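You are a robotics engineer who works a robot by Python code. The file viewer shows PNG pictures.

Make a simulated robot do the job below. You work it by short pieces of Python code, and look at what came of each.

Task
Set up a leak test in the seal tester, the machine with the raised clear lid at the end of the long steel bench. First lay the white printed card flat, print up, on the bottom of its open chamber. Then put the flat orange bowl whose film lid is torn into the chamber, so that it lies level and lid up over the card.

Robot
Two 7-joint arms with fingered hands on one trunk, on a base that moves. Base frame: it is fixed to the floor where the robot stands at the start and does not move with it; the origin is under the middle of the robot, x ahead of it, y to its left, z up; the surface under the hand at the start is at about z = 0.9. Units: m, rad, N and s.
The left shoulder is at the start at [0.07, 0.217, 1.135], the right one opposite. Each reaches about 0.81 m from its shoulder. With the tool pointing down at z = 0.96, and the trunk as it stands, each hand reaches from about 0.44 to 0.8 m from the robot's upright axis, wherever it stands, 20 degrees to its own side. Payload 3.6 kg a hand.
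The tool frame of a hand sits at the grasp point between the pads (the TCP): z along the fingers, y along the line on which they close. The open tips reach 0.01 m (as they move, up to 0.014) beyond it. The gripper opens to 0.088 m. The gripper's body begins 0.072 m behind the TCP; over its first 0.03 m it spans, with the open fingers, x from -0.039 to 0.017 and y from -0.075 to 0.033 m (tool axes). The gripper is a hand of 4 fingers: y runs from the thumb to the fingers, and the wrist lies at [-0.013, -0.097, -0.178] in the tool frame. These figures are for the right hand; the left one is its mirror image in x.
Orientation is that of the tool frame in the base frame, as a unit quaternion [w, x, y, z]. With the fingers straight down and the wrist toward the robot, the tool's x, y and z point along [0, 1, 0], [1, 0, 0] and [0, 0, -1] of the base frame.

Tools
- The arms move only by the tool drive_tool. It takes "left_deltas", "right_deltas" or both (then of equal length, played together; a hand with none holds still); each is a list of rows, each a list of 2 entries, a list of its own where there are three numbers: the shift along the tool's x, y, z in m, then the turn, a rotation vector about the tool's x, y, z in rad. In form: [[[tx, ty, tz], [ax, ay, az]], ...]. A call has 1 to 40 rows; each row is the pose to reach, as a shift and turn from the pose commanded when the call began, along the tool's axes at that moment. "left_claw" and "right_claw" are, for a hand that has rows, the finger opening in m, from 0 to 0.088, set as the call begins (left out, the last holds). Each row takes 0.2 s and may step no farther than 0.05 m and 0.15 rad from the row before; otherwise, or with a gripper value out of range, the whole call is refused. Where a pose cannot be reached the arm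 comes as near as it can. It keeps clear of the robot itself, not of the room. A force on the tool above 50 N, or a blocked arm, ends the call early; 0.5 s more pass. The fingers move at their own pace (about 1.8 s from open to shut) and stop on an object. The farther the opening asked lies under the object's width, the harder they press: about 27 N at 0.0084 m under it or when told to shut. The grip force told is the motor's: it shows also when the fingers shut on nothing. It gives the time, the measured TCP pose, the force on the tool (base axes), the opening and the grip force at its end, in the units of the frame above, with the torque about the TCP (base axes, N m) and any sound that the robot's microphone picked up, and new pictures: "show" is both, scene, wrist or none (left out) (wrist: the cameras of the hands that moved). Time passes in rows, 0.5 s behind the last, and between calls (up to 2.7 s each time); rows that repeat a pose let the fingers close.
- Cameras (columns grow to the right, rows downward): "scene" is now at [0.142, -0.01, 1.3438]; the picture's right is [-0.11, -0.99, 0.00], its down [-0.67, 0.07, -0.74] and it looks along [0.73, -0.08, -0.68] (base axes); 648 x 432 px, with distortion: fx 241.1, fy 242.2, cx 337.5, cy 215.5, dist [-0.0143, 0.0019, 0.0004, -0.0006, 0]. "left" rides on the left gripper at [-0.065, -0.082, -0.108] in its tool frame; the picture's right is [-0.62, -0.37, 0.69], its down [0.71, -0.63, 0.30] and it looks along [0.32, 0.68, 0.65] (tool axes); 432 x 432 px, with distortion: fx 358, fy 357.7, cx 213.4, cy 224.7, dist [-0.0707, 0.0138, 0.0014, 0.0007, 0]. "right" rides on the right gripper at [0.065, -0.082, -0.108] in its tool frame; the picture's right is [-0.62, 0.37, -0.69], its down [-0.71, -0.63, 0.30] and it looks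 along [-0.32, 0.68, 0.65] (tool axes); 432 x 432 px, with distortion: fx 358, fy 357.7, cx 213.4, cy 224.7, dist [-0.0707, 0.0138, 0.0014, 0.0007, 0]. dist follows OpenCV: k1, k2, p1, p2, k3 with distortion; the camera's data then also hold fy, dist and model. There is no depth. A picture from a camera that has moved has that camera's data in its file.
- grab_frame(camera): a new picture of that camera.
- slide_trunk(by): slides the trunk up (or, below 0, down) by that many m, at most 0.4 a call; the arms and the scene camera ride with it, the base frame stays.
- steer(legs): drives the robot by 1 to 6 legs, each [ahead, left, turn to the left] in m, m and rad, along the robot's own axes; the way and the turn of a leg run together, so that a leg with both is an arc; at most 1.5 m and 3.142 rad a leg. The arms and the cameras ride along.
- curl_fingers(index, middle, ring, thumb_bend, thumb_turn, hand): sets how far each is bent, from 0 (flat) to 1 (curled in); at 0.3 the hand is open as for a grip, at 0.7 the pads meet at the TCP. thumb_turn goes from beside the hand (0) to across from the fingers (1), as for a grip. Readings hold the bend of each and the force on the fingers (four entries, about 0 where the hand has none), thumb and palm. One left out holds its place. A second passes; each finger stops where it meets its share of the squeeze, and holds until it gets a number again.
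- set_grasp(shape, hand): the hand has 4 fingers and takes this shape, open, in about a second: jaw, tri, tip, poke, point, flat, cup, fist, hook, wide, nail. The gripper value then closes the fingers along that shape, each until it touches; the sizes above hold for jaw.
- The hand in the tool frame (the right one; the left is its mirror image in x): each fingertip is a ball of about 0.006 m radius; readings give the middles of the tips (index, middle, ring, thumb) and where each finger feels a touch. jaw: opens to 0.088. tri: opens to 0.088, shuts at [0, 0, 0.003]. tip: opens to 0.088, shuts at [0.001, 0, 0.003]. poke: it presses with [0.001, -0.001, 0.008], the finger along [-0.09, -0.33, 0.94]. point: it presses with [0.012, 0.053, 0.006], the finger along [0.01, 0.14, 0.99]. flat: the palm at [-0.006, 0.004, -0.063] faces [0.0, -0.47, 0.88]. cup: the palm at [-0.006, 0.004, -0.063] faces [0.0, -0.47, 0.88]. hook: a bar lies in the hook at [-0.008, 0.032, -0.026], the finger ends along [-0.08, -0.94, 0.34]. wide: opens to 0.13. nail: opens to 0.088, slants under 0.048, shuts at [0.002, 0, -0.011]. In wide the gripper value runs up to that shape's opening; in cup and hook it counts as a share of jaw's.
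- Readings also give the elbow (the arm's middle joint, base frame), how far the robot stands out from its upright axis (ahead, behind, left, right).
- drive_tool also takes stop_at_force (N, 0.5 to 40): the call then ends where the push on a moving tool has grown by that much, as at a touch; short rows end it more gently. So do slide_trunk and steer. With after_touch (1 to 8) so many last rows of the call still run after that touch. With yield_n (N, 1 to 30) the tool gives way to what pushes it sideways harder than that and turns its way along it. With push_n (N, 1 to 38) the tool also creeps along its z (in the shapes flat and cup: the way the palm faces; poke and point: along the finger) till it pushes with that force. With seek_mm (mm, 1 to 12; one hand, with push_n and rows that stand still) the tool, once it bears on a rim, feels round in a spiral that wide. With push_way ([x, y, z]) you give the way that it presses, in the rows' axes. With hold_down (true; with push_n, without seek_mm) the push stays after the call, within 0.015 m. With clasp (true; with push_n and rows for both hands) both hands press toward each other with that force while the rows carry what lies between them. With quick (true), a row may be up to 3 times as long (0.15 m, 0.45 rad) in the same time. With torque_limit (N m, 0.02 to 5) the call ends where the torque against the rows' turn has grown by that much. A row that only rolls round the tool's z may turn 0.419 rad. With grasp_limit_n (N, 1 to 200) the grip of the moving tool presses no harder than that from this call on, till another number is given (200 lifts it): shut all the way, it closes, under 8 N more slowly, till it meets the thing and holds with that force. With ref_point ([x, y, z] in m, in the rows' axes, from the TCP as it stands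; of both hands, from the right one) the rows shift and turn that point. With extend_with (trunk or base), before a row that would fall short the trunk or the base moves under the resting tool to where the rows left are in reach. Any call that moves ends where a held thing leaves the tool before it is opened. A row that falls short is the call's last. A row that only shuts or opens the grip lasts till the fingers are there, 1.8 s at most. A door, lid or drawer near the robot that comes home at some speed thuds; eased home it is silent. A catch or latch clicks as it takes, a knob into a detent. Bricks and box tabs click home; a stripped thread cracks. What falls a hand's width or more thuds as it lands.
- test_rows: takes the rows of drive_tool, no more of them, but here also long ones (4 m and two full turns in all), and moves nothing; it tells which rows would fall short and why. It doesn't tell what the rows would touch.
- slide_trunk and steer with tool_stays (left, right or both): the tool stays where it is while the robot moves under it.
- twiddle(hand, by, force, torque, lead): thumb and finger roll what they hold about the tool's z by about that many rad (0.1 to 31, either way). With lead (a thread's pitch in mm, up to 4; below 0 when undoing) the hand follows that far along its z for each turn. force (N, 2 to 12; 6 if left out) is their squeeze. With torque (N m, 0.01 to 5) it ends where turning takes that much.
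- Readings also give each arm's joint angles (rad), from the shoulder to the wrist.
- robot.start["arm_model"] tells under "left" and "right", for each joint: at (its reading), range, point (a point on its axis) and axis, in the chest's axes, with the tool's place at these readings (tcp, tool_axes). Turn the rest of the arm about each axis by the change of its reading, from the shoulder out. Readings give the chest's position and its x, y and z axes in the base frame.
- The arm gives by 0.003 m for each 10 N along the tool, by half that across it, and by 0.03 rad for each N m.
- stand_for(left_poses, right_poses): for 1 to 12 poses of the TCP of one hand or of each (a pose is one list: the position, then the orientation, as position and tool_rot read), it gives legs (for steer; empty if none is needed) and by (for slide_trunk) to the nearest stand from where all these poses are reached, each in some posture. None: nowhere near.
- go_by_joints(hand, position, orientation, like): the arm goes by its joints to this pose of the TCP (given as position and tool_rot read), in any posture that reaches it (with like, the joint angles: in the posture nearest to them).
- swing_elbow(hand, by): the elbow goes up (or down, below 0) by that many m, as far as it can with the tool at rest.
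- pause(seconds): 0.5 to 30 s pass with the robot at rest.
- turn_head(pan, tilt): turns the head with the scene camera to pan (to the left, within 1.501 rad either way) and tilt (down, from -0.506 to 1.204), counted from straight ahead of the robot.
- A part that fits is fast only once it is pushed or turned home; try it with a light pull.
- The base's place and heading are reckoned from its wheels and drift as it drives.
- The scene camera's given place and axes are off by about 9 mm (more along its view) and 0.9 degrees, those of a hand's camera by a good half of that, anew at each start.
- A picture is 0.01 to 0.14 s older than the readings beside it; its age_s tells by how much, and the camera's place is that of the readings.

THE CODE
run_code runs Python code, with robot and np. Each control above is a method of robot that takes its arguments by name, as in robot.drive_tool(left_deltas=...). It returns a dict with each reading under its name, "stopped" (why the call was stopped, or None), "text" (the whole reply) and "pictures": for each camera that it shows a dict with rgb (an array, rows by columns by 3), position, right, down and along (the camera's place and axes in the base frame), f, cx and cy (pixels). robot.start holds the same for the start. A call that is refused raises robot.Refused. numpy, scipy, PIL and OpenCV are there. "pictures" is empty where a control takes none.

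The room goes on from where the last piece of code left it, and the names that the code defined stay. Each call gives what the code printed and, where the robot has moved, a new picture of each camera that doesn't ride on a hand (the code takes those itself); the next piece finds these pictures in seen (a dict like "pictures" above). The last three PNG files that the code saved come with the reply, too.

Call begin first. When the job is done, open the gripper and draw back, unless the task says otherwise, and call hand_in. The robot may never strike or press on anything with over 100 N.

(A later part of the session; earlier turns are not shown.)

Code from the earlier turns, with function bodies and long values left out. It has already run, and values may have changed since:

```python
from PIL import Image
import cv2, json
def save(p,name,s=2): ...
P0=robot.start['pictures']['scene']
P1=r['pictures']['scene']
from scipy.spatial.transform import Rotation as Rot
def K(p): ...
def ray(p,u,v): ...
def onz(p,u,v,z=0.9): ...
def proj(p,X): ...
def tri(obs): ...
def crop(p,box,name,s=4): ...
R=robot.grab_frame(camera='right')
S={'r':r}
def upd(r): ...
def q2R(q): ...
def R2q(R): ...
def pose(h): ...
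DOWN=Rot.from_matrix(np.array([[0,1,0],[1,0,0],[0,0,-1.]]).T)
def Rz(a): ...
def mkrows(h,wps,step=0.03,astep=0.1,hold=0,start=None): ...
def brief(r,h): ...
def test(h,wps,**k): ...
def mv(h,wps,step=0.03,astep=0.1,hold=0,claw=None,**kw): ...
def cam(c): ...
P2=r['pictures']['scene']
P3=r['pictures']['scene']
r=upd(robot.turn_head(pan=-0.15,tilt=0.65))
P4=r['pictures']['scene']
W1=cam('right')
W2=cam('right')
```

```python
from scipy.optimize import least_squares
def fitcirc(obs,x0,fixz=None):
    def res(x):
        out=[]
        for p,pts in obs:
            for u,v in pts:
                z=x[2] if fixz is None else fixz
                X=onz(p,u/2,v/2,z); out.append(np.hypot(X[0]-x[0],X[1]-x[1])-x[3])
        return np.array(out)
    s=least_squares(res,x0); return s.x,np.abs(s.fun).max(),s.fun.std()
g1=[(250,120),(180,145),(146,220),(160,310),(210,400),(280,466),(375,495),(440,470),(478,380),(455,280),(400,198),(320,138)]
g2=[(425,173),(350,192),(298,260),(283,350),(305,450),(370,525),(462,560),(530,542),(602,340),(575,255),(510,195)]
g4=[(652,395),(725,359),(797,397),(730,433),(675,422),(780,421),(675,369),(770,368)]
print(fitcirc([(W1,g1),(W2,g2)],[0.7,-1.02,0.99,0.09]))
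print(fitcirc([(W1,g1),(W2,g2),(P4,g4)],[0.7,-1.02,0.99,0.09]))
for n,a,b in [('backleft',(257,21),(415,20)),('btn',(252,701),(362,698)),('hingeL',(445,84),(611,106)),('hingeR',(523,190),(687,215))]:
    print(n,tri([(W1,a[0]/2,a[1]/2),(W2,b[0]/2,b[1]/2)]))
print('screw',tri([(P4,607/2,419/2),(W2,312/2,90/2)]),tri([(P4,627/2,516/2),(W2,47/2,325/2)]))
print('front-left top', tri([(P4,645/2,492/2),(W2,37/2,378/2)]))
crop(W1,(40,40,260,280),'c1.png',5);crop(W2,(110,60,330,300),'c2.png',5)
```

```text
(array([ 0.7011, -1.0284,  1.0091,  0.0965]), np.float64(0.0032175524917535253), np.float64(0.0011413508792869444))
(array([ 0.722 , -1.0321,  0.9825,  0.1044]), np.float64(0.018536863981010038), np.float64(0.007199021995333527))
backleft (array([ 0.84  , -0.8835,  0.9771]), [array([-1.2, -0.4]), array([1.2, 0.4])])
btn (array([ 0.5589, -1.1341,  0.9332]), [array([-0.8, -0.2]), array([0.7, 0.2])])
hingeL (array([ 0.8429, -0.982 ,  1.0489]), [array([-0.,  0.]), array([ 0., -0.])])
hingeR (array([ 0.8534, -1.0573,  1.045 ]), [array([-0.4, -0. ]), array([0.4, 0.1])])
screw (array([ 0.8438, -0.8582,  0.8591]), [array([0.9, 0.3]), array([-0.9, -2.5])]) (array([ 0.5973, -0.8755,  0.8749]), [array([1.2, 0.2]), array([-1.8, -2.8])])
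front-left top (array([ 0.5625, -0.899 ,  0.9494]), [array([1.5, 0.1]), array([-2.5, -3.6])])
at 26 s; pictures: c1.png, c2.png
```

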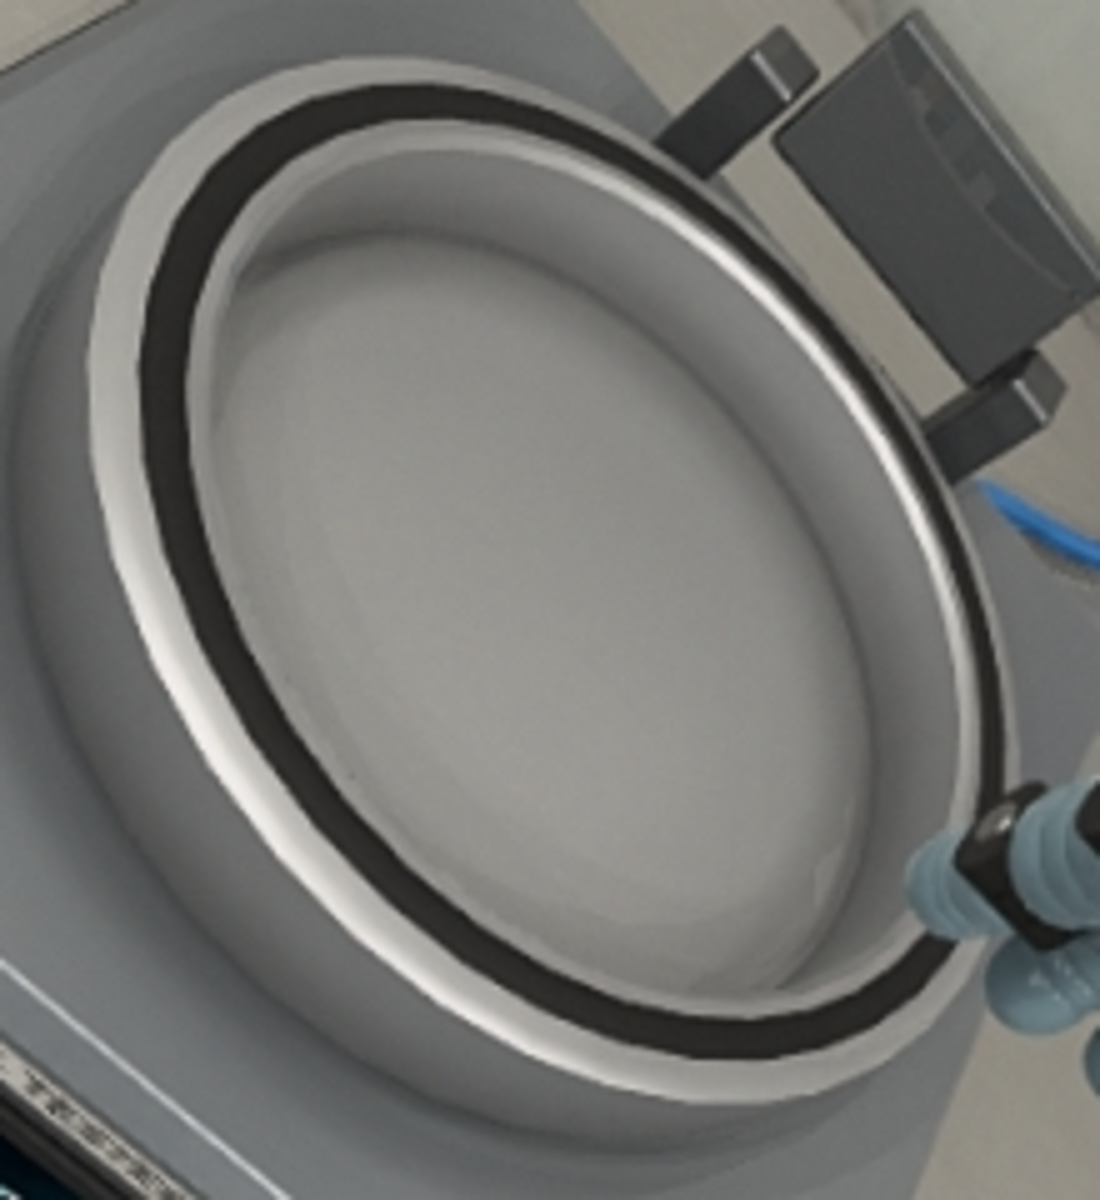

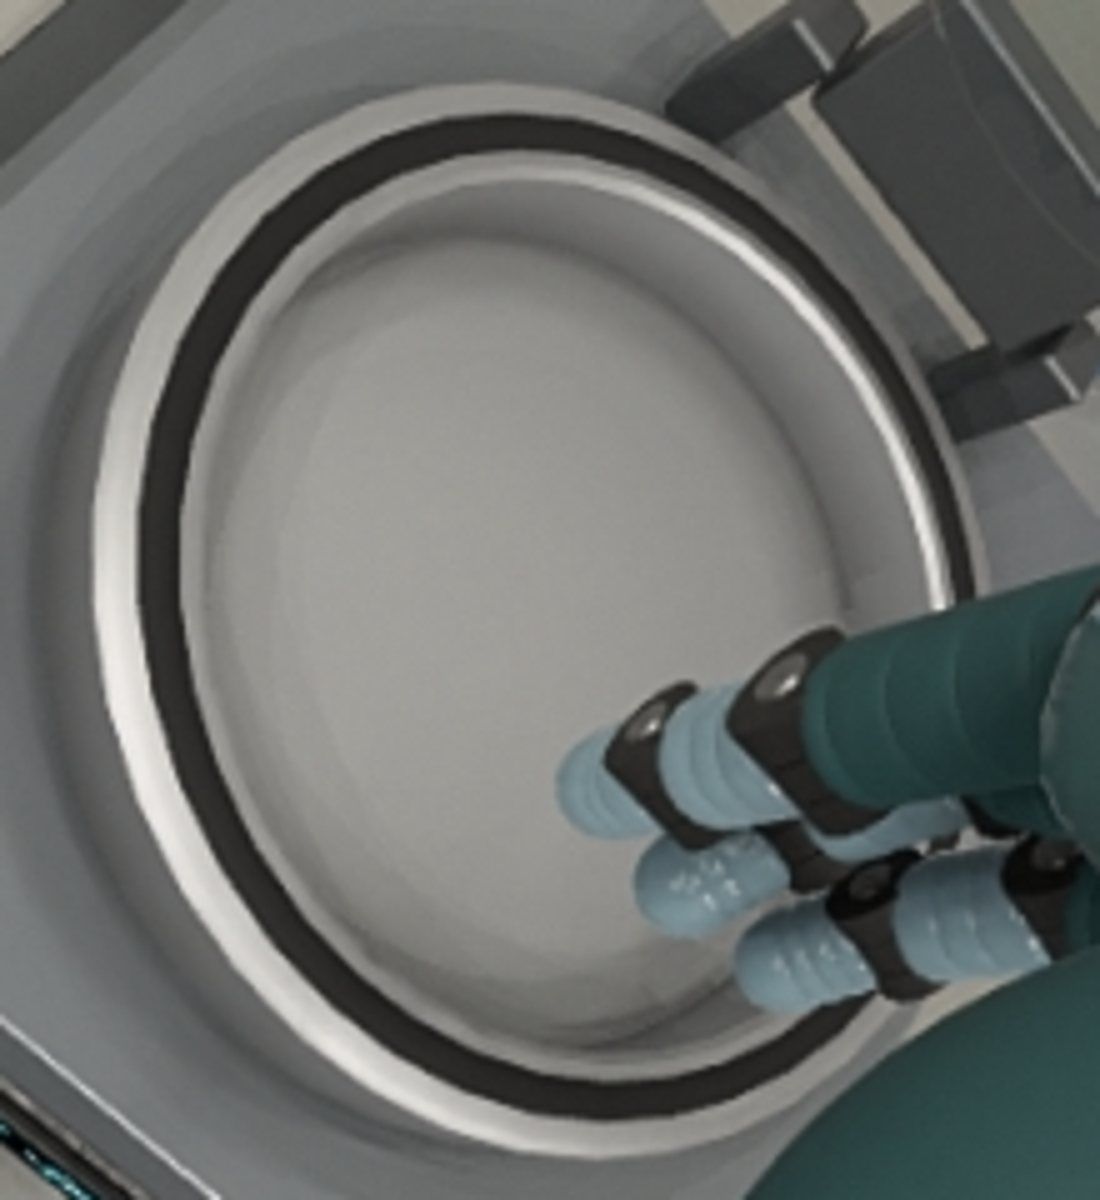

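```python
mv('right',[([0.62,-1.03,1.12],DOWN),([0.70,-1.03,1.06],DOWN)],claw=0.01,hold=3)
W3=cam('right'); P5=cam('scene'); T5=S['r']
r=mv('right',[([0.70,-1.03,0.95],DOWN)],step=0.005,stop_at_force=2.5)
print(r['right_fingertips'])
W4=cam('right'); P6=cam('scene'); T6=S['r']
save(W4,'w.png'); crop(P6,(280,90,460,270),'s.png',5)
mv('right',[([0.70,-1.03,1.05],DOWN)],step=0.02)
```

```text
t 28.8 stopped: None | position=[0.6842, -1.033, 1.0684] tool_rot=[-0.002, 0.708, 0.707, 0.0] wrist_force=[-0.1, 0.0, 0.6] moment=[-0.01, 0.02, -0.02] finger_gap=0.0099 grip_force=0.1 finger forces=[0.1, 0.0, 0.1, 0.1, 0.0, 0.1] joint angles=[-1.152, 2.566, 1.223, 1.211, 1.555, -1.065, 0.668] elbow=[0.3013, -1.201, 1.2281] chest [0.0027, -0.8515, 1.1366]
  extra {'right hand out of reach, approached as far as the arm can': 'row 8 (row 8: joint 1, 2 at its end (1 is at the shoulder); short by 0.018 m and 0.0 rad)', "right joints allow a turn about the tool's z of": [0.0, -0.524]}
t 30.9 stopped: None | position=[0.6856, -1.033, 1.0427] tool_rot=[0.002, 0.707, 0.707, 0.001] wrist_force=[0.0, 0.4, 0.8] moment=[0.0, -0.02, 0.02] finger_gap=0.0099 grip_force=0.1 finger forces=[0.0, 0.0, 0.1, 0.0, 0.1, 0.1] joint angles=[-1.157, 2.56, 1.166, 1.248, 1.539, -1.0, 0.71] elbow=[0.3035, -1.2014, 1.2239] chest [0.0033, -0.8506, 1.1365]
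  extra {'right hand out of reach, approached as far as the arm can': 'row 6 (row 6: joint 1, 2 at its end (1 is at the shoulder); short by 0.006 m and 0.0 rad)', "right joints allow a turn about the tool's z of": [0.0, -0.524]}
[[0.0042, 0.0108, 0.0033], [-0.0096, 0.0113, 0.003], [-0.0233, 0.0113, 0.0], [0.0002, -0.0105, 0.0038]]
t 31.6 stopped: None | position=[0.6864, -1.0336, 1.0444] tool_rot=[0.0, 0.706, 0.708, 0.003] wrist_force=[-0.2, -0.9, 0.3] moment=[0.01, 0.01, -0.01] finger_gap=0.0099 grip_force=0.0 finger forces=[0.1, 0.0, 0.0, 0.0, 0.0, 0.0] joint angles=[-1.162, 2.56, 1.171, 1.241, 1.546, -0.997, 0.7] elbow=[0.3009, -1.2027, 1.2228] chest [0.0034, -0.851, 1.1366]
  extra {'right hand out of reach, approached as far as the arm can': 'row 1 (row 1: joint 1, 2 at its end (1 is at the shoulder); short by 0.015 m and 0.0 rad)', "right joints allow a turn about the tool's z of": [0.0, -0.524]}
at 32 s; pictures: scene, w.png, s.png
```

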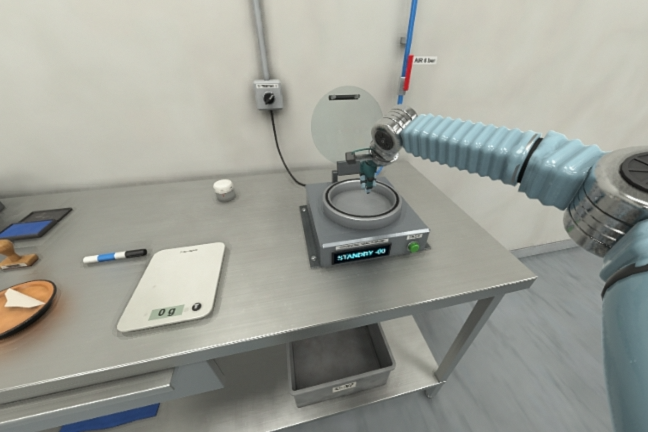

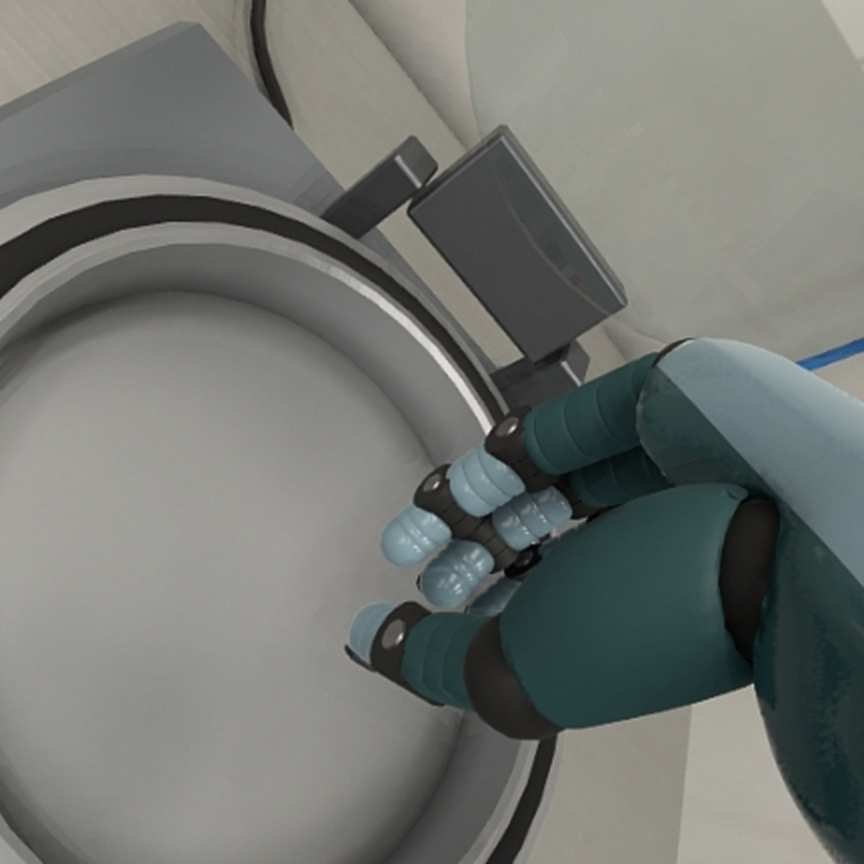

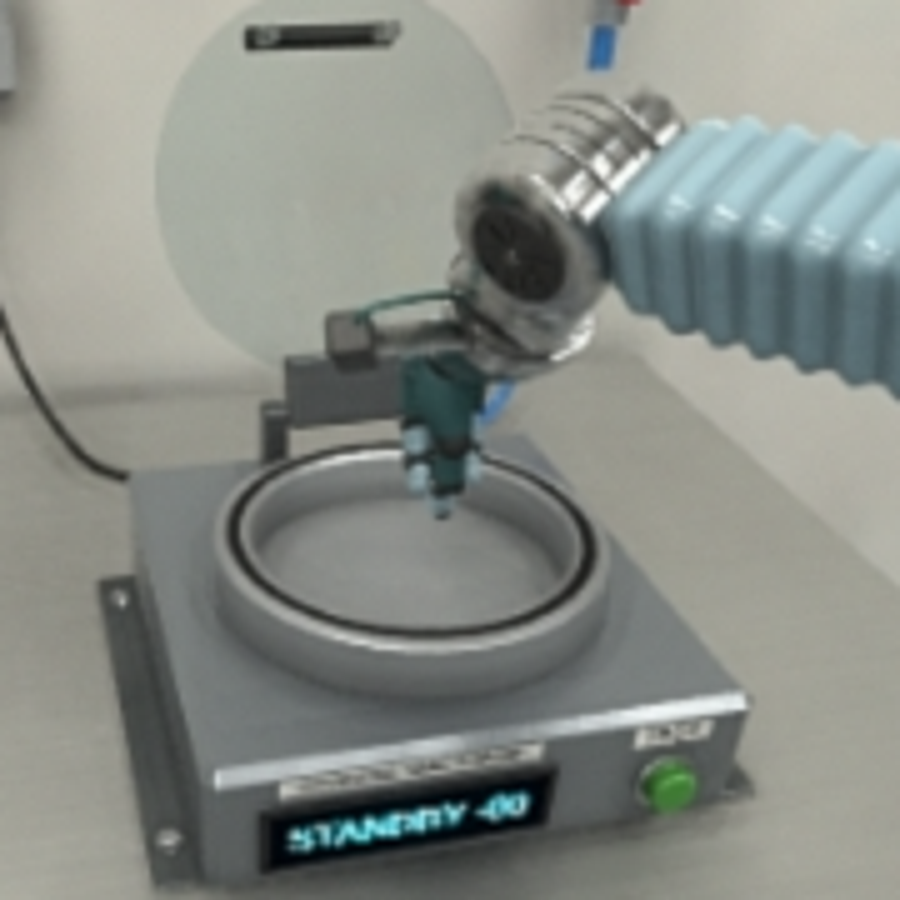

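```python
AM=robot.start['arm_model']
def fk(h,q,full=False):
    m=AM[h]; R=np.eye(3); t=np.zeros(3); pts=[]
    for i in range(7):
        a=np.array(m['axis'][i]);a/=np.linalg.norm(a); p=np.array(m['point'][i])
        pts.append(R@p+t)
        Ri=Rot.from_rotvec(a*(q[i]-m['at'][i])).as_matrix()
        t=t+R@(p-Ri@p); R=R@Ri
    P=R@np.array(m['tcp'])+t; Rt=Rot.from_matrix(R@np.array(m['tool_axes']).T)
    return (P,Rt,np.array(pts)) if full else (P,Rt)
def chest():
    r=S['r']; hd=r['robot x, y, heading'][2]
    A=np.array(r['chest axes']).T
    return np.array(r['chest position']),Rot.from_matrix(A)
def ik(h,p,R,q0=None,ch=None,n=12,seed=0,w=0.02):
    c,Rc=chest() if ch is None else ch
    pl=Rc.inv().apply(np.array(p)-c); Rl=Rc.inv()*R
    rg=np.array(AM[h]['range']); mid=rg.mean(1); half=(rg[:,1]-rg[:,0])/2
    rs=np.random.RandomState(seed); out=[]
    starts=[np.clip(q0,rg[:,0]+1e-3,rg[:,1]-1e-3)] if q0 is not None else [mid+half*rs.uniform(-.8,.8,7) for _ in range(n)]
    for s in starts:
        def f(q):
            P,Rt=fk(h,q); return np.r_[(P-pl)*10,(Rl.inv()*Rt).as_rotvec()*3,w*((q-mid)/half)**3]
        o=least_squares(f,s,bounds=(rg[:,0],rg[:,1]),max_nfev=60)
        err=np.linalg.norm(o.fun[:6]); marg=np.min(half-np.abs(o.x-mid))
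        if err<0.02 and not any(np.abs(o.x-x[1]).max()<0.15 for x in out):
            out.append((marg,o.x,Rc.apply(fk(h,o.x,True)[2][3])+c))
    return sorted(out,key=lambda x:-x[0])
c,Rc=chest()
for h in ['left','right']:
    P,Rt=fk(h,S['r'][h+'_joint angles']); print(Rc.apply(P)+c,S['r'][h+'_position'],((Rc*Rt).inv()*pose(h)[1]).as_rotvec())
for o in ik('right',[0.70,-1.03,1.0],DOWN): print(o)
for o in ik('right',[0.62,-1.08,1.12],DOWN): print(o)
```

```text
[ 0.4563 -0.403   1.1986] [0.4572, -0.4039, 1.1988] [-0.0003  0.0014 -0.0001]
[ 0.6853 -1.0323  1.0446] [0.6864, -1.0336, 1.0444] [0.0016 0.0001 0.0023]
(np.float64(0.7981555052913645), array([ 1.4945,  0.5599, -1.3088,  1.1688,  1.0615, -1.209 ,  0.6161]), array([ 0.3211, -1.1933,  1.125 ]))
(np.float64(0.6852557319457186), array([ 1.3257,  0.4958, -1.0051,  1.1688,  0.8541, -1.3219,  0.533 ]), array([ 0.3232, -1.1802,  1.0897]))
(np.float64(0.5906246697945607), array([ 1.1903,  0.3917, -0.7265,  1.1689,  0.6406, -1.4165,  0.4289]), array([ 0.3245, -1.1579,  1.059 ]))
(np.float64(0.5434144723550935), array([ 1.713 ,  0.5739, -1.6804,  1.1688, -1.8383,  1.0606, -2.4586]), array([ 0.3179, -1.1962,  1.1686]))
(np.float64(0.518448049410408), array([ 1.0923,  0.2549, -0.4682,  1.169 ,  0.4138, -1.4887,  0.3042]), array([ 0.3249, -1.1271,  1.0347]))
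(np.float64(0.019395164468006598), array([ 1.0918, -0.382 ,  0.4666,  1.1687,  2.6241,  1.4591,  2.8943]), array([ 0.3173, -0.9788,  1.039 ]))
(np.float64(0.5757359964406576), array([ 1.7289,  0.8446, -1.3154,  1.5015,  1.2633, -1.4314,  0.6318]), array([ 0.2725, -1.2582,  1.1761]))
(np.float64(0.5208570970664455), array([ 1.9357,  0.8599, -1.6005,  1.5015, -1.7381,  1.3156, -2.4811]), array([ 0.261 , -1.2607,  1.2081]))
(np.float64(0.47485120183962004), array([ 1.5586,  0.7988, -1.0731,  1.5015,  1.1343, -1.5323,  0.5924]), array([ 0.283 , -1.2505,  1.1479]))
(np.float64(0.2797695832384439), array([ 1.2905,  0.6218, -0.6419,  1.5016,  0.8391, -1.7274,  0.4636]), array([ 0.3041, -1.2171,  1.0939]))
(np.float64(0.1809308929795872), array([-0.7795,  2.3847,  0.9347,  1.5019, -1.4052,  1.0459, -2.4808]), array([ 0.2365, -1.2428,  1.2791]))
(np.float64(0.11542481411581895), array([ 1.1351,  0.3396, -0.2706,  1.5017,  0.4492, -1.8917,  0.2396]), array([ 0.3228, -1.155 ,  1.0507]))
(np.float64(0.01572828507880919), array([ 1.2043, -0.3857,  0.4649,  1.5014,  2.5698,  1.8512,  2.7219]), array([ 0.3264, -0.9779,  1.0673]))
at 32 s; pictures: none, as the robot has not moved
```

```python
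mv('right',[([0.64,-1.04,1.08],DOWN),([0.52,-1.15,1.17],DOWN)])
r=upd(robot.swing_elbow(hand='right',by=-0.15)); brief(r,'right')
```

```text
t 33.8 stopped: None | position=[0.5212, -1.1515, 1.17] tool_rot=[0.001, 0.705, 0.709, 0.0] wrist_force=[-0.1, -0.6, 0.0] moment=[0.05, -0.01, -0.02] finger_gap=0.0099 grip_force=0.1 finger forces=[0.0, 0.1, 0.0, 0.1, 0.0, 0.0] joint angles=[-0.639, 1.974, 1.11, 1.794, 1.641, -1.353, 0.581] elbow=[0.1612, -1.3169, 1.231] chest [0.0042, -0.8518, 1.1343]
  extra {"right joints allow a turn about the tool's z of": [1.745, -1.92]}
t 35.2 stopped: None | position=[0.5228, -1.151, 1.171] tool_rot=[0.001, 0.705, 0.709, -0.001] wrist_force=[0.2, -0.1, -0.2] moment=[0.0, 0.0, -0.03] finger_gap=0.0099 grip_force=0.1 finger forces=[0.1, 0.0, 0.1, 0.1, 0.1, 0.0] joint angles=[-1.091, 1.941, 1.646, 1.792, 1.497, -1.503, 0.583] elbow=[0.187, -1.3171, 1.1986] chest [0.0045, -0.8524, 1.1351]
  extra {'right hand out of reach, approached as far as the arm can': 'row 1'}
at 35 s; pictures: scene
```

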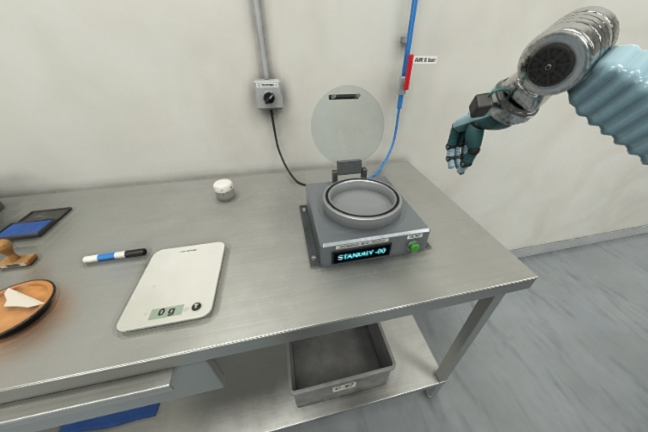

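```python
def sweep(h,q1,n=8):
    q0=np.array(S['r'][h+'_joint angles']); c,Rc=chest()
    for s in np.linspace(0,1,n+1):
        P,Rt,pts=fk(h,q0+(np.array(q1)-q0)*s,True); print(round(s,2),'tcp',Rc.apply(P)+c,'elb',Rc.apply(pts[3])+c,'z',(Rc*Rt).apply([0,0,1]))
sol=ik('right',[0.48,-1.22,1.15],DOWN)
for o in sol: print(o)
qq=ik('right',[0.48,-1.22,1.15],DOWN,q0=[1.5,1.2,-1,1.8,1.3,-1.5,0.5])[0][1]; print(qq); sweep('right',qq)
```

```text
(np.float64(0.6188179221281274), array([ 0.0777,  1.8607,  0.3406,  1.8945,  1.7354, -1.2626,  0.4219]), array([ 0.0924, -1.3329,  1.2256]))
(np.float64(0.4704932245848339), array([ 1.6745,  1.4404, -1.0892,  1.8943,  1.4923, -1.5366,  0.4338]), array([ 0.1316, -1.3418,  1.155 ]))
(np.float64(0.2954914511906237), array([ 1.801 ,  1.4473, -1.2249,  1.8944, -1.636 ,  1.5213, -2.7065]), array([ 0.1292, -1.342 ,  1.1588]))
(np.float64(0.2823504712404157), array([ 0.0786,  1.8617,  0.3392,  1.8946, -1.4054,  1.2616, -2.7196]), array([ 0.0923, -1.3328,  1.2258]))
(np.float64(0.0), array([ 2.7898, -0.4014,  2.284 ,  1.8941,  1.1486,  1.018 ,  1.9592]), array([ 0.1826, -0.9827,  1.3761]))
[ 1.7481  1.4448 -1.1682  1.8943  1.5002 -1.5276  0.4345]
0.0 tcp [ 0.5222 -1.1519  1.1702] elb [ 0.1839 -1.3185  1.1958] z [ 0.0011 -0.0023 -1.    ]
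0.12 tcp [ 0.5063 -1.1996  1.1843] elb [ 0.1522 -1.326   1.2119] z [ 0.0154 -0.0772 -0.9969]
0.25 tcp [ 0.4862 -1.2448  1.1894] elb [ 0.1214 -1.3333  1.2127] z [ 0.0165 -0.0965 -0.9952]
0.38 tcp [ 0.4675 -1.2786  1.1838] elb [ 0.0978 -1.3396  1.2012] z [ 0.0141 -0.0713 -0.9974]
0.5 tcp [ 0.4562 -1.2952  1.1704] elb [ 0.0855 -1.3443  1.1828] z [ 0.0124 -0.0213 -0.9997]
0.62 tcp [ 0.455  -1.2932  1.1555] elb [ 0.0857 -1.3469  1.1639] z [ 0.0101  0.0298 -0.9995]
0.75 tcp [ 0.4619 -1.2753  1.1456] elb [ 0.0966 -1.3473  1.1507] z [ 0.0055  0.0597 -0.9982]
0.88 tcp [ 0.4719 -1.2481  1.1439] elb [ 0.1135 -1.3455  1.1479] z [ 0.0005  0.0519 -0.9987]
1.0 tcp [ 0.48 -1.22  1.15] elb [ 0.1301 -1.3419  1.1572] z [ 0.  0. -1.]
at 35 s; pictures: none, as the robot has not moved
```

```python
def gj(h,p,R,like):
    r=upd(robot.go_by_joints(hand=h,position=[float(x) for x in p],orientation=R2q(R),like=[float(x) for x in like])); brief(r,h); return r
gj('right',[0.48,-1.22,1.15],DOWN,qq)
mv('right',[([0.62,-1.06,1.12],DOWN),([0.70,-1.03,1.05],DOWN)],hold=2)
```

```text
t 40.9 stopped: None | position=[0.4795, -1.22, 1.1497] tool_rot=[0.0, 0.708, 0.707, 0.001] wrist_force=[-0.4, 0.8, -0.3] moment=[-0.02, 0.02, -0.06] finger_gap=0.0099 grip_force=0.1 finger forces=[0.0, 0.1, 0.0, 0.0, 0.0, 0.0] joint angles=[1.014, 1.389, -0.424, 1.934, 1.396, -1.585, 0.431] elbow=[0.1377, -1.3396, 1.1469] chest [0.0043, -0.8508, 1.1548]
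t 44.2 stopped: None | position=[0.7006, -1.0277, 1.0504] tool_rot=[0.0, 0.708, 0.706, 0.001] wrist_force=[-1.2, 0.3, -0.1] moment=[-0.01, -0.02, -0.01] finger_gap=0.0099 grip_force=0.0 finger forces=[0.0, 0.0, 0.0, 0.1, 0.0, 0.1] joint angles=[1.323, 0.433, -0.869, 1.143, 0.775, -1.415, 0.478] elbow=[0.3293, -1.1678, 1.1106] chest [0.0039, -0.8502, 1.1553]
  extra {'left_mean force': [0.15, 0.35, -0.07], 'right_mean force': [0.13, -0.04, -0.11], "right joints allow a turn about the tool's z of": [1.222, -1.047]}
at 44 s; pictures: scene
```

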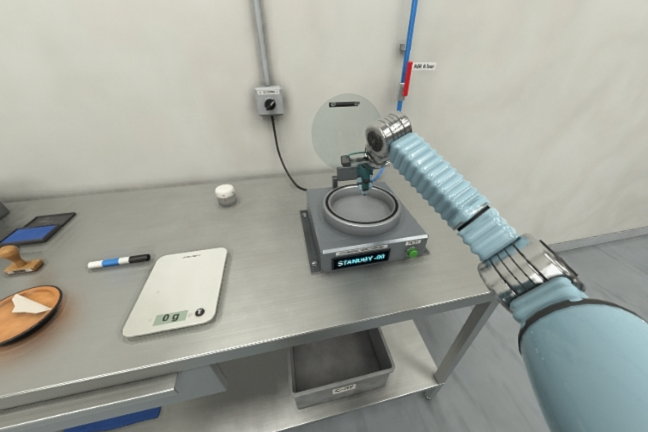

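```python
r=mv('right',[([0.70,-1.028,0.95],DOWN)],step=0.004,stop_at_force=2.5)
print(r['right_fingertips'])
W5=cam('right'); P7=cam('scene'); T7=S['r']
save(W5,'w.png'); crop(P7,(280,90,460,270),'s.png',5)
mv('right',[([0.70,-1.028,1.05],DOWN)],step=0.02)
```

```text
t 48.1 stopped: stopped in row 17 (right hand): the force on the tool changed by as much as was asked; the commanded pose now lies on the row's line, as far along as the tool got | position=[0.6991, -1.0294, 0.9896] tool_rot=[0.0, 0.705, 0.709, 0.0] wrist_force=[0.4, 0.8, 0.3] moment=[-0.01, 0.01, 0.01] finger_gap=0.0107 grip_force=0.2 finger forces=[0.1, 0.0, 0.1, 0.0, 0.1, 0.1] joint angles=[1.223, 0.476, -0.915, 1.189, 0.766, -1.314, 0.511] elbow=[0.3209, -1.1758, 1.0828] chest [0.0043, -0.8515, 1.153]
  extra {"right joints allow a turn about the tool's z of": [1.222, -1.047], 'stopped in row 17 (right hand)': "the force on the tool changed by as much as was asked; the commanded pose now lies on the row's line, as far along as the tool got"}
[[0.0042, 0.0108, 0.0033], [-0.0096, 0.0113, 0.003], [-0.0233, 0.0113, 0.0], [-0.0002, -0.0121, 0.0014]]
t 49.3 stopped: None | position=[0.6996, -1.0292, 1.05] tool_rot=[0.0, 0.708, 0.706, 0.0] wrist_force=[1.3, -0.4, -0.5] moment=[0.0, -0.01, 0.0] finger_gap=0.0109 grip_force=0.0 finger forces=[0.0, 0.0, 0.0, 0.0, 0.0, 0.0] joint angles=[1.332, 0.44, -0.881, 1.143, 0.785, -1.415, 0.482] elbow=[0.3286, -1.1689, 1.1114] chest [0.0038, -0.8514, 1.153]
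  extra {"right joints allow a turn about the tool's z of": [1.222, -1.047]}
at 49 s; pictures: scene, w.png, s.png
```

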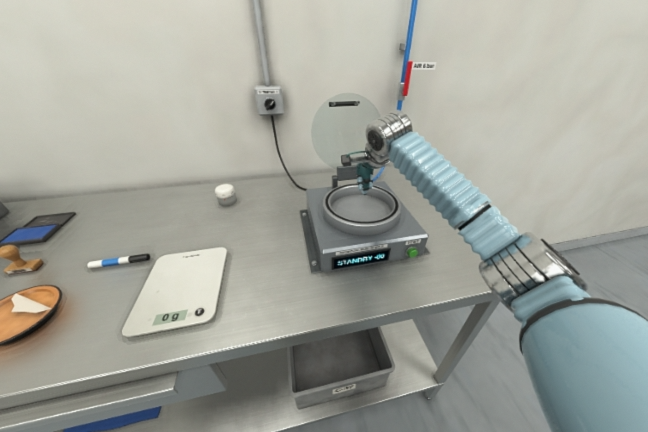

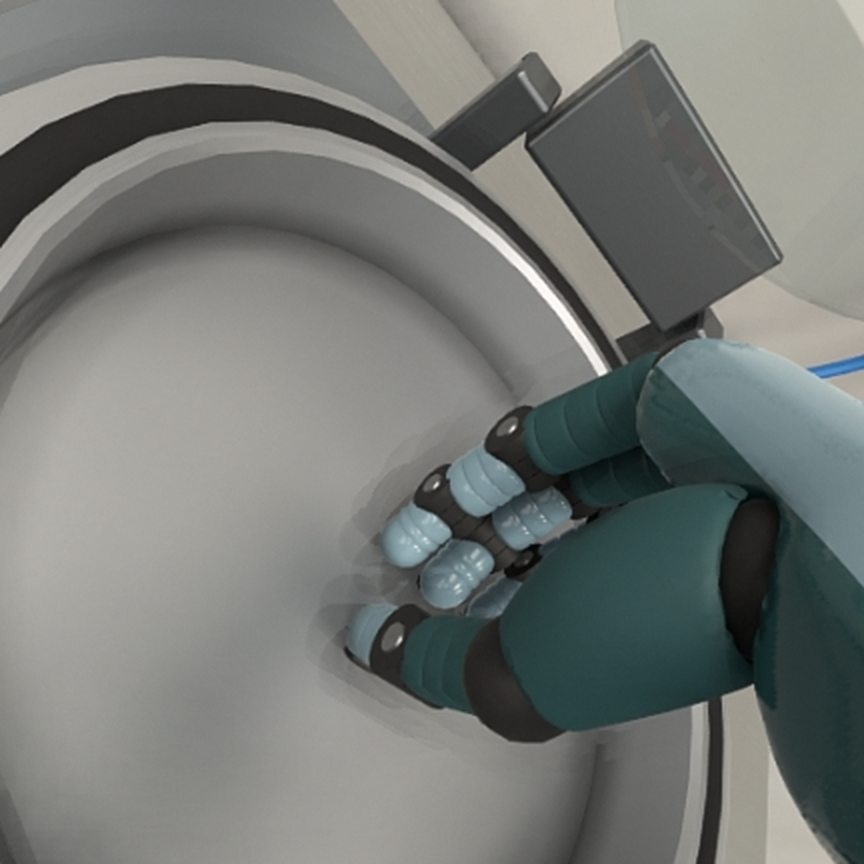

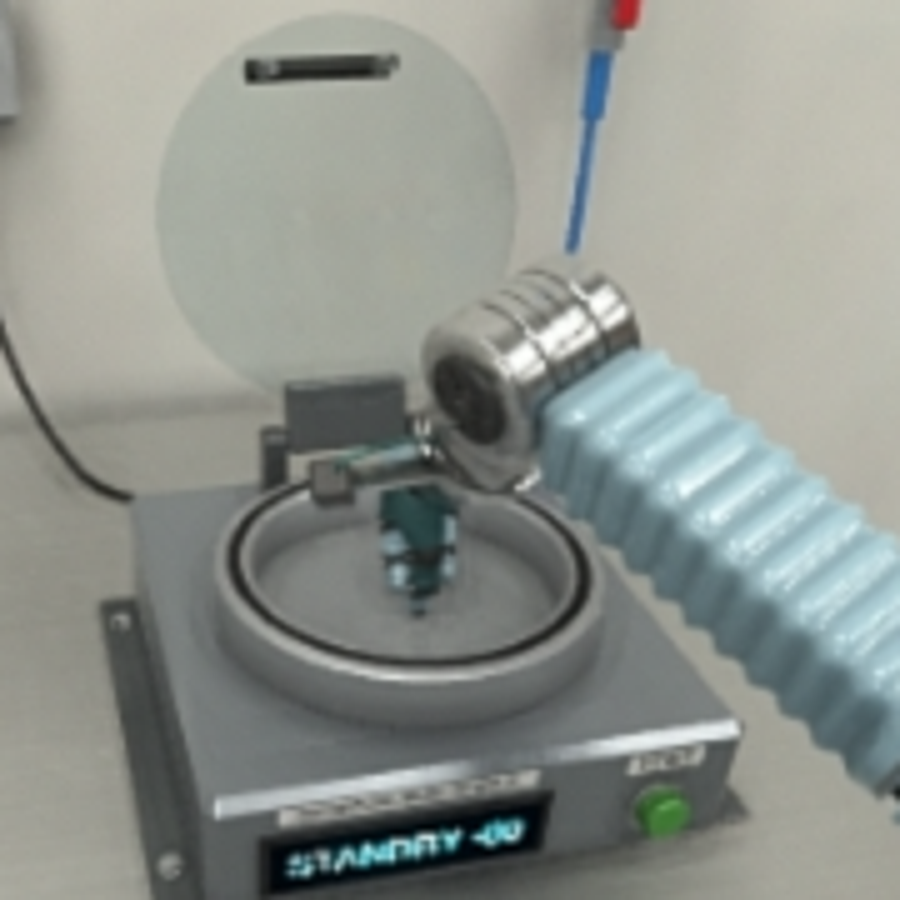

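```python
def adj(p,x):
    Rm=np.array([p['right'],p['down'],p['along']],float).T
    U,_,Vt=np.linalg.svd(Rm);Rm=U@Vt
    R2=Rm@Rot.from_rotvec(x[3:6]).as_matrix()
    q=dict(p);q['position']=np.array(p['position'])+Rm@x[:3];q['right'],q['down'],q['along']=R2.T;return q
def tips(T,h): return np.array(T[h+'_position'])+q2R(T[h+'_tool_rot']).apply(np.array(T[h+'_fingertips']))
print(proj(W5,tips(T7,'right'))*2); print(proj(R['pictures']['right'],tips(robot.start,'right'))*2)
print((proj(P7,tips(T7,'right'))-[280,90])*5, (proj(P6,tips(T6,'right'))-[280,90])*5)
from scipy.ndimage import map_coordinates
def ringpts(p,c,r0,dr=0.012,n=72,thr=75):
    g=p['rgb'].astype(float).mean(2); out=[]
    for a in np.linspace(0,2*np.pi,n,endpoint=False):
        rr=np.linspace(r0-dr,r0+dr,81); X=np.c_[c[0]+rr*np.cos(a),c[1]+rr*np.sin(a),np.full(81,c[2])]
        if ((X-p['position'])@p['along']).min()<0.03: continue
        uv=proj(p,X)
        if uv.min()<2 or uv[:,0].max()>g.shape[1]-3 or uv[:,1].max()>g.shape[0]-3: continue
        v=map_coordinates(g,[uv[:,1],uv[:,0]],order=1)
        m=v<(v.min()+np.percentile(v,75))/2
        if v.min()>thr or m[0] or m[-1] or np.abs(np.diff(m.astype(int))).sum()!=2: continue
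        cb=p['rgb'][int(uv[m][:,1].mean()),int(uv[m][:,0].mean())].astype(int)
        if cb.max()-cb.min()>14: continue
        out.append(uv[m].mean(0))
    return np.array(out)
G={}
ims=[]
for n,p in dict(W1=W1,W2=W2,W3=W3,W4=W4,W5=W5).items():
    G[n]=ringpts(p,[0.7011,-1.0284,1.009],0.0965); im=p['rgb'].copy()
    for u,v in G[n]: cv2.circle(im,(int(round(u)),int(round(v))),2,(255,0,0),-1)
    ims.append(im)
Image.fromarray(np.vstack([np.hstack(ims[:3]),np.hstack(ims[3:]+[ims[0]*0])])).save('g.png')
```

```text
[[395.5571 538.4906]
 [436.2997 577.8876]
 [482.4088 614.513 ]
 [370.1689 634.1328]]
[[461.5372 423.7752]
 [491.7664 462.8756]
 [530.073  495.7447]
 [280.2819 810.0689]]
[[409.3875 553.4693]
 [432.525  550.4282]
 [455.984  543.9625]
 [427.0496 572.5152]] [[430.2984 455.3178]
 [455.2938 452.3852]
 [480.6995 445.453 ]
 [447.9051 475.7682]]
at 49 s; pictures: g.png
```

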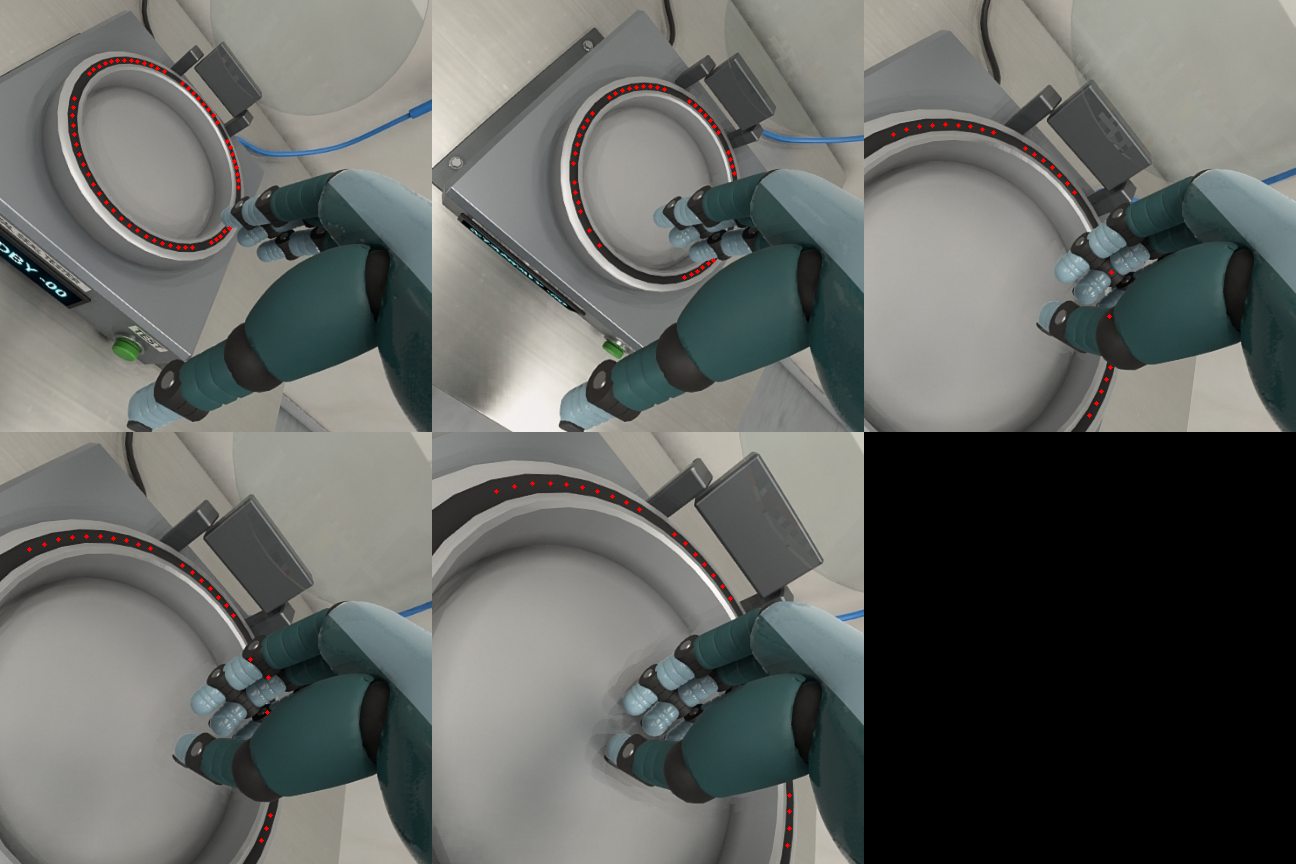

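```python
R0p=R['pictures']['right']
WS=dict(W1=W1,W2=W2,W3=W3,W4=W4,W5=W5)
gs=ringpts(P4,[0.722,-1.032,0.975],0.103,dr=0.02,thr=110); print(len(gs))
gs=np.array(g4)/2
feat={ # name: [(cam,pic,u,v)]
 'hL':[('r',W1,445/2,84/2),('r',W2,611/2,106/2),('r',W4,503/2,125/2),('r',W5,650/2,40/2),('s',P4,674/2,322/2)],
 'hR':[('r',W1,524/2,191/2),('r',W2,688/2,215/2),('r',W4,627/2,300/2),('r',W5,783/2,259/2),('s',P4,723/2,319/2)],
 'hLb':[('r',W1,390/2,134/2),('r',W2,546/2,158/2),('r',W4,408/2,211/2),('r',W5,527/2,143/2)],
 'btn':[('r',W1,250/2,703/2),('r',W2,361/2,699/2),('s',P4,828/2,495/2)],
 'sc1':[('r',W2,312/2,90/2),('s',P4,607/2,419/2)],
 'sc2':[('r',W2,47/2,325/2),('s',P4,627/2,516/2)],
 'pen':[('r',R0p,250/2,236/2),('s',P0,840/2,408/2),('s',P1,472/2,522/2),('s',P2,1002/2,401/2)],
 'pen2':[('r',R0p,392/2,386/2),('s',P0,927/2,399/2),('s',P1,543/2,477/2),('s',P2,1114/2,410/2)],
 'c1':[('s',P0,657/2,456/2),('s',P1,249/2,697/2),('s',P2,787/2,406/2)],
 'c2':[('s',P0,739/2,502/2),('s',P1,391/2,688/2),('s',P2,864/2,472/2)],
 'c3':[('s',P0,703/2,544/2),('s',P1,360/2,775/2),('s',P2,817/2,504/2)],
 'c4':[('s',P0,617/2,489/2),('s',P1,199/2,792/2),('s',P2,742/2,432/2)],
}
known=[('r',W5,tips(T7,'right')[0],408/2,538/2),('r',W5,tips(T7,'right')[1],446/2,581/2),
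 ('r',R0p,tips(robot.start,'right')[0],467/2,433/2),('r',R0p,tips(robot.start,'right')[1],497/2,470/2),('r',R0p,tips(robot.start,'right')[2],538/2,503/2),('r',R0p,tips(robot.start,'right')[3],292/2,822/2),
 ('s',P7,tips(T7,'right')[3],280+420/5,90+602/5),('s',P6,tips(T6,'right')[3],280+441/5,90+505/5),
 ('s',P0,tips(robot.start,'left')[3],590/2,302/2),('s',P0,tips(robot.start,'right')[3],1198/2,438/2),('s',P1,tips(robot.start,'right')[3],691/2,437/2)]
names=list(feat)
X0=[]
for n in names:
    X0.append(onz(feat[n][0][1],*feat[n][0][2:],0.9) if n[0]=='c' else tri([o[1:] for o in feat[n]])[0])
def res(x):
    cr,cs,ci=x[:6],x[6:12],x[12:16]; Xs=x[16:].reshape(-1,3); out=[]
    A=lambda c,p: adj(p,cr if c=='r' else cs)
    for n,X in zip(names,Xs):
        for c,p,u,v in feat[n]: out+=list(proj(A(c,p),X)[0]-[u-.25,v-.25])
        if n[0]=='c': out.append((X[2]-0.9)/0.005)
    for c,p,X,u,v in known: out+=list((proj(A(c,p),X)[0]-[u-.25,v-.25])/(2 if c=='r' else 1))
    for c,p,pts in [('r',WS[n],G[n]) for n in WS]+[('s',P4,gs)]:
        q=A(c,p)
        for u,v in pts[::2 if c=='r' else 1]:
            X=onz(q,u,v,ci[2]); out.append((np.hypot(*(X[:2]-ci[:2]))-ci[3])/(0.0015 if c=='r' else 0.004))
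    out+=list(cr/np.array([.004]*3+[.007]*3))+list(cs/np.array([.006]*3+[.012]*3))
    return np.array(out)
o=least_squares(res,np.r_[np.zeros(12),0.701,-1.028,1.009,0.0965,np.ravel(X0)],loss='soft_l1',x_scale=0.01)
print(o.x[:6],o.x[6:12],o.x[12:16]); 
for n,X in zip(names,o.x[16:].reshape(-1,3)): print(n,X)
print(np.round(o.fun,1))
CAL={'right':o.x[:6],'scene':o.x[6:12],'left':np.zeros(6)}
```

```text
57
[-0.0025 -0.0025 -0.0015 -0.004   0.0039  0.0037] [-0.0006  0.0005  0.0038  0.0235  0.0099 -0.002 ] [ 0.6991 -1.0264  1.0106  0.0957]
hL [ 0.8396 -0.9806  1.0517]
hR [ 0.8384 -1.0554  1.0533]
hLb [ 0.82   -0.9822  1.0146]
btn [ 0.5567 -1.1303  0.9352]
sc1 [ 0.8059 -0.868   0.908 ]
sc2 [ 0.5911 -0.88    0.9039]
pen [ 0.6658 -0.3167  0.9022]
pen2 [ 0.6693 -0.4504  0.9071]
c1 [ 0.602  -0.04    0.9004]
c2 [ 0.5098 -0.131   0.8995]
c3 [ 0.4535 -0.078   0.9   ]
c4 [0.544  0.0121 0.8994]
[ 0.4 -0.5  0.2  0.5  0.3  0.3 -0.5 -0.4  0.6  0.6  0.5  0.3 -0.1  4.7
  0.2 -0.1 -0.3 -1.  -0.   0.4 -0.4  0.5  0.1  0.2 -0.  -0.5  0.1  0.1
 -0.3 -0.5  0.3  0.4  0.5  0.3 -0.1 -0.3  1.2  0.2 -0.1 -0.1  0.4  0.1
  0.   0.1  0.3  0.2 -0.5  0.5  0.2 -0.4  0.  -0.1 -0.4 -0.1  0.7 -0.3
 -0.   0.3 -0.4 -1.3  1.   1.9  0.1 -0.9  0.1 -0.1 -0.1 -0.   0.1  0.3
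 -0.  -0.1 -0.4  0.6 -0.3 -0.6  0.2  0.4 -0.   0.3  0.5 -0.2 -0.1  0.1
 -0.3 -0.1 -0.7  2.1 -0.2  1.   0.4 -0.5  0.3 -0.1 -0.4 -0.3  1.1 -1.
 -0.4 -0.1 -0.4 -0.1 -0.2 -0.9 -0.5  0.5 -0.3  1.  -0.1 -0.1 -0.   0.
  0.1 -0.  -0.1 -0.   0.   0.  -0.1 -0.2 -0.2 -0.2 -0.2 -0.2 -0.2 -0.3
 -0.3 -0.3 -0.   0.2  0.3  1.4  0.2  0.2  0.1 -0.1  0.2 -0.4 -0.3 -0.2
 -0.1  0.1  0.1  0.2  0.4  0.3  0.2  0.1  0.1 -0.  -0.  -0.1 -0.1  0.1
 -0.5 -0.4 -0.2 -0.2 -0.2 -0.4 -0.4 -0.5 -0.6 -0.5 -0.5  0.8  0.8 -4.4
 -0.1  0.2  0.3  0.3  0.3  0.2  0.3  0.2  0.1  0.1  0.1  2.7  0.3  0.
  0.   0.2  0.2  0.1  0.2  0.1  0.2 -0.9 -0.8  0.1  0.7 -0.6  0.5  0.4
  1.2  0.  -1.4  0.6 -0.6 -0.6 -0.4 -0.6  0.6  0.5 -0.1  0.1  0.6  2.
  0.8 -0.2]
at 49 s; pictures: none, as the robot has not moved
```

```python
def C(p,c): return adj(p,CAL[c])
def cam(c): return C(robot.grab_frame(camera=c)['pictures'][c],c)
CH=np.array([0.6991,-1.0264])
q=C(W1,'right')
print('floor r',[round(np.hypot(*(onz(q,40+u/5-.4,40+v/5-.4,0.980)[:2]-CH)),4) for u,v in [(245,275),(400,232),(550,262),(700,370),(820,530),(872,720),(850,890),(790,985)]])
print('inner top r',[round(np.hypot(*(onz(q,40+u/5-.4,40+v/5-.4,1.008)[:2]-CH)),4) for u,v in [(440,148),(215,400),(330,790),(740,998),(958,730),(800,310)]])
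print('outer top r',[round(np.hypot(*(onz(q,40+u/5-.4,40+v/5-.4,1.006)[:2]-CH)),4) for u,v in [(380,56),(90,380),(200,760),(720,1104),(1018,780)]])
q=C(P2,'scene')
for u,v in [(188,509),(500,545),(800,588),(1200,637)]: print('edge',onz(q,u/2,v/2))
q=C(P4,'scene')
for u,v in [(0,775),(400,697),(800,612),(1074,555)]: print('edge',onz(q,u/2,v/2))
def darkring(p,c,r0,dr,n=60):
    return ringpts(p,c,r0,dr,n,thr=110)
b0=[(790,466),(800,443),(835,433),(880,446),(906,472),(910,495),(893,515),(865,520),(820,508),(797,487)]
b1=[(433,598),(448,565),(485,545),(525,541),(553,555),(560,577),(548,606),(520,628),(470,635),(442,622)]
b2=[(930,455),(945,430),(980,424),(1025,440),(1060,470),(1070,500),(1055,522),(1025,527),(965,510),(940,483)]
b3=[(88,695),(105,648),(150,605),(205,577),(255,573),(283,600),(270,648),(215,703),(160,720),(110,722)]
bw=[(0,133),(60,147),(120,192),(163,252),(177,310),(160,365),(110,398),(50,410)]
print(fitcirc([(C(P0,'scene'),b0),(C(P1,'scene'),b1),(C(P2,'scene'),b2),(C(P3,'scene'),b3),(C(R0p,'right'),bw)],[0.5,-0.26,0.93,0.07]))
```

```text
floor r [np.float64(0.0861), np.float64(0.0868), np.float64(0.0902), np.float64(0.091), np.float64(0.0922), np.float64(0.0891), np.float64(0.088), np.float64(0.0888)]
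inner top r [np.float64(0.0874), np.float64(0.0859), np.float64(0.091), np.float64(0.0875), np.float64(0.0875), np.float64(0.0963)]
outer top r [np.float64(0.1085), np.float64(0.1052), np.float64(0.1058), np.float64(0.1062), np.float64(0.1095)]
edge [0.3136 0.5746 0.9   ]
edge [0.3409 0.2326 0.9   ]
edge [ 0.3549 -0.0623  0.9   ]
edge [ 0.3779 -0.4162  0.9   ]
edge [ 0.385  -0.3567  0.9   ]
edge [ 0.4011 -0.6582  0.9   ]
edge [ 0.4275 -1.0488  0.9   ]
edge [ 0.4472 -1.4026  0.9   ]
(array([ 0.5209, -0.2669,  0.9218,  0.072 ]), np.float64(0.009023099473372168), np.float64(0.002290506841145439))
at 49 s; pictures: none, as the robot has not moved
```

```python
mv('right',[([0.66,-1.04,1.10],DOWN),([0.50,-1.17,1.12],DOWN)],claw=0.088)
def goto(x,y,hd,**k):
    X,Y,H=S['r']['robot x, y, heading']; dh=hd-H
    d=Rz(-H).apply([x-X,y-Y,0])
    legs=[[float(d[0]),float(d[1]),0.]]
    if abs(dh)>0.01: legs.append([0,0,float(dh)])
    r=upd(robot.steer(legs=legs,**k)); print(r['robot x, y, heading'],r['stopped'],r['time']); return r
goto(-0.12,-0.08,0.067)
r=upd(robot.turn_head(pan=-0.1,tilt=0.75)); P8=C(r['pictures']['scene'],'scene'); save(P8,'s.png')
brief(r,'left');brief(r,'right')
```

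```text
t 52.5 stopped: None | position=[0.4987, -1.1699, 1.121] tool_rot=[0.0, 0.708, 0.706, -0.002] wrist_force=[-0.4, 1.0, 0.0] moment=[-0.03, -0.02, 0.0] finger_gap=0.0821 grip_force=0.0 finger forces=[0.0, 0.1, 0.1, 0.0, 0.1, 0.0] joint angles=[0.993, 1.234, -0.464, 1.997, 1.244, -1.616, 0.552] elbow=[0.1745, -1.3251, 1.1182] chest [0.0056, -0.8514, 1.154]
  extra {"right joints allow a turn about the tool's z of": [2.443, -1.92]}
[-0.1146, -0.0721, 0.063] None 64.0
t 65.1 stopped: None | position=[0.3061, 0.4019, 1.1982] tool_rot=[0.003, 0.569, 0.822, -0.002] wrist_force=[0.7, -0.2, 0.8] moment=[0.0, -0.01, 0.04] finger_gap=0.0879 grip_force=0.1 finger forces=[0.1, 0.0, 0.1, 0.0, 0.0, 0.1] joint angles=[0.983, 1.426, -0.234, 1.803, 1.293, -1.766, 0.482] elbow=[-0.0207, 0.4233, 1.1503] chest [-0.1175, -0.0737, 1.1549]
t 65.1 stopped: None | position=[0.3962, -0.3598, 1.121] tool_rot=[-0.001, 0.685, 0.728, -0.001] wrist_force=[1.0, 0.2, -0.3] moment=[-0.01, -0.01, 0.01] finger_gap=0.0821 grip_force=0.0 finger forces=[0.1, 0.1, 0.0, 0.1, 0.0, 0.1] joint angles=[0.995, 1.234, -0.463, 1.997, 1.244, -1.616, 0.552] elbow=[0.0817, -0.5357, 1.1226] chest [-0.1175, -0.0737, 1.1549]
at 65 s; pictures: scene, s.png
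```

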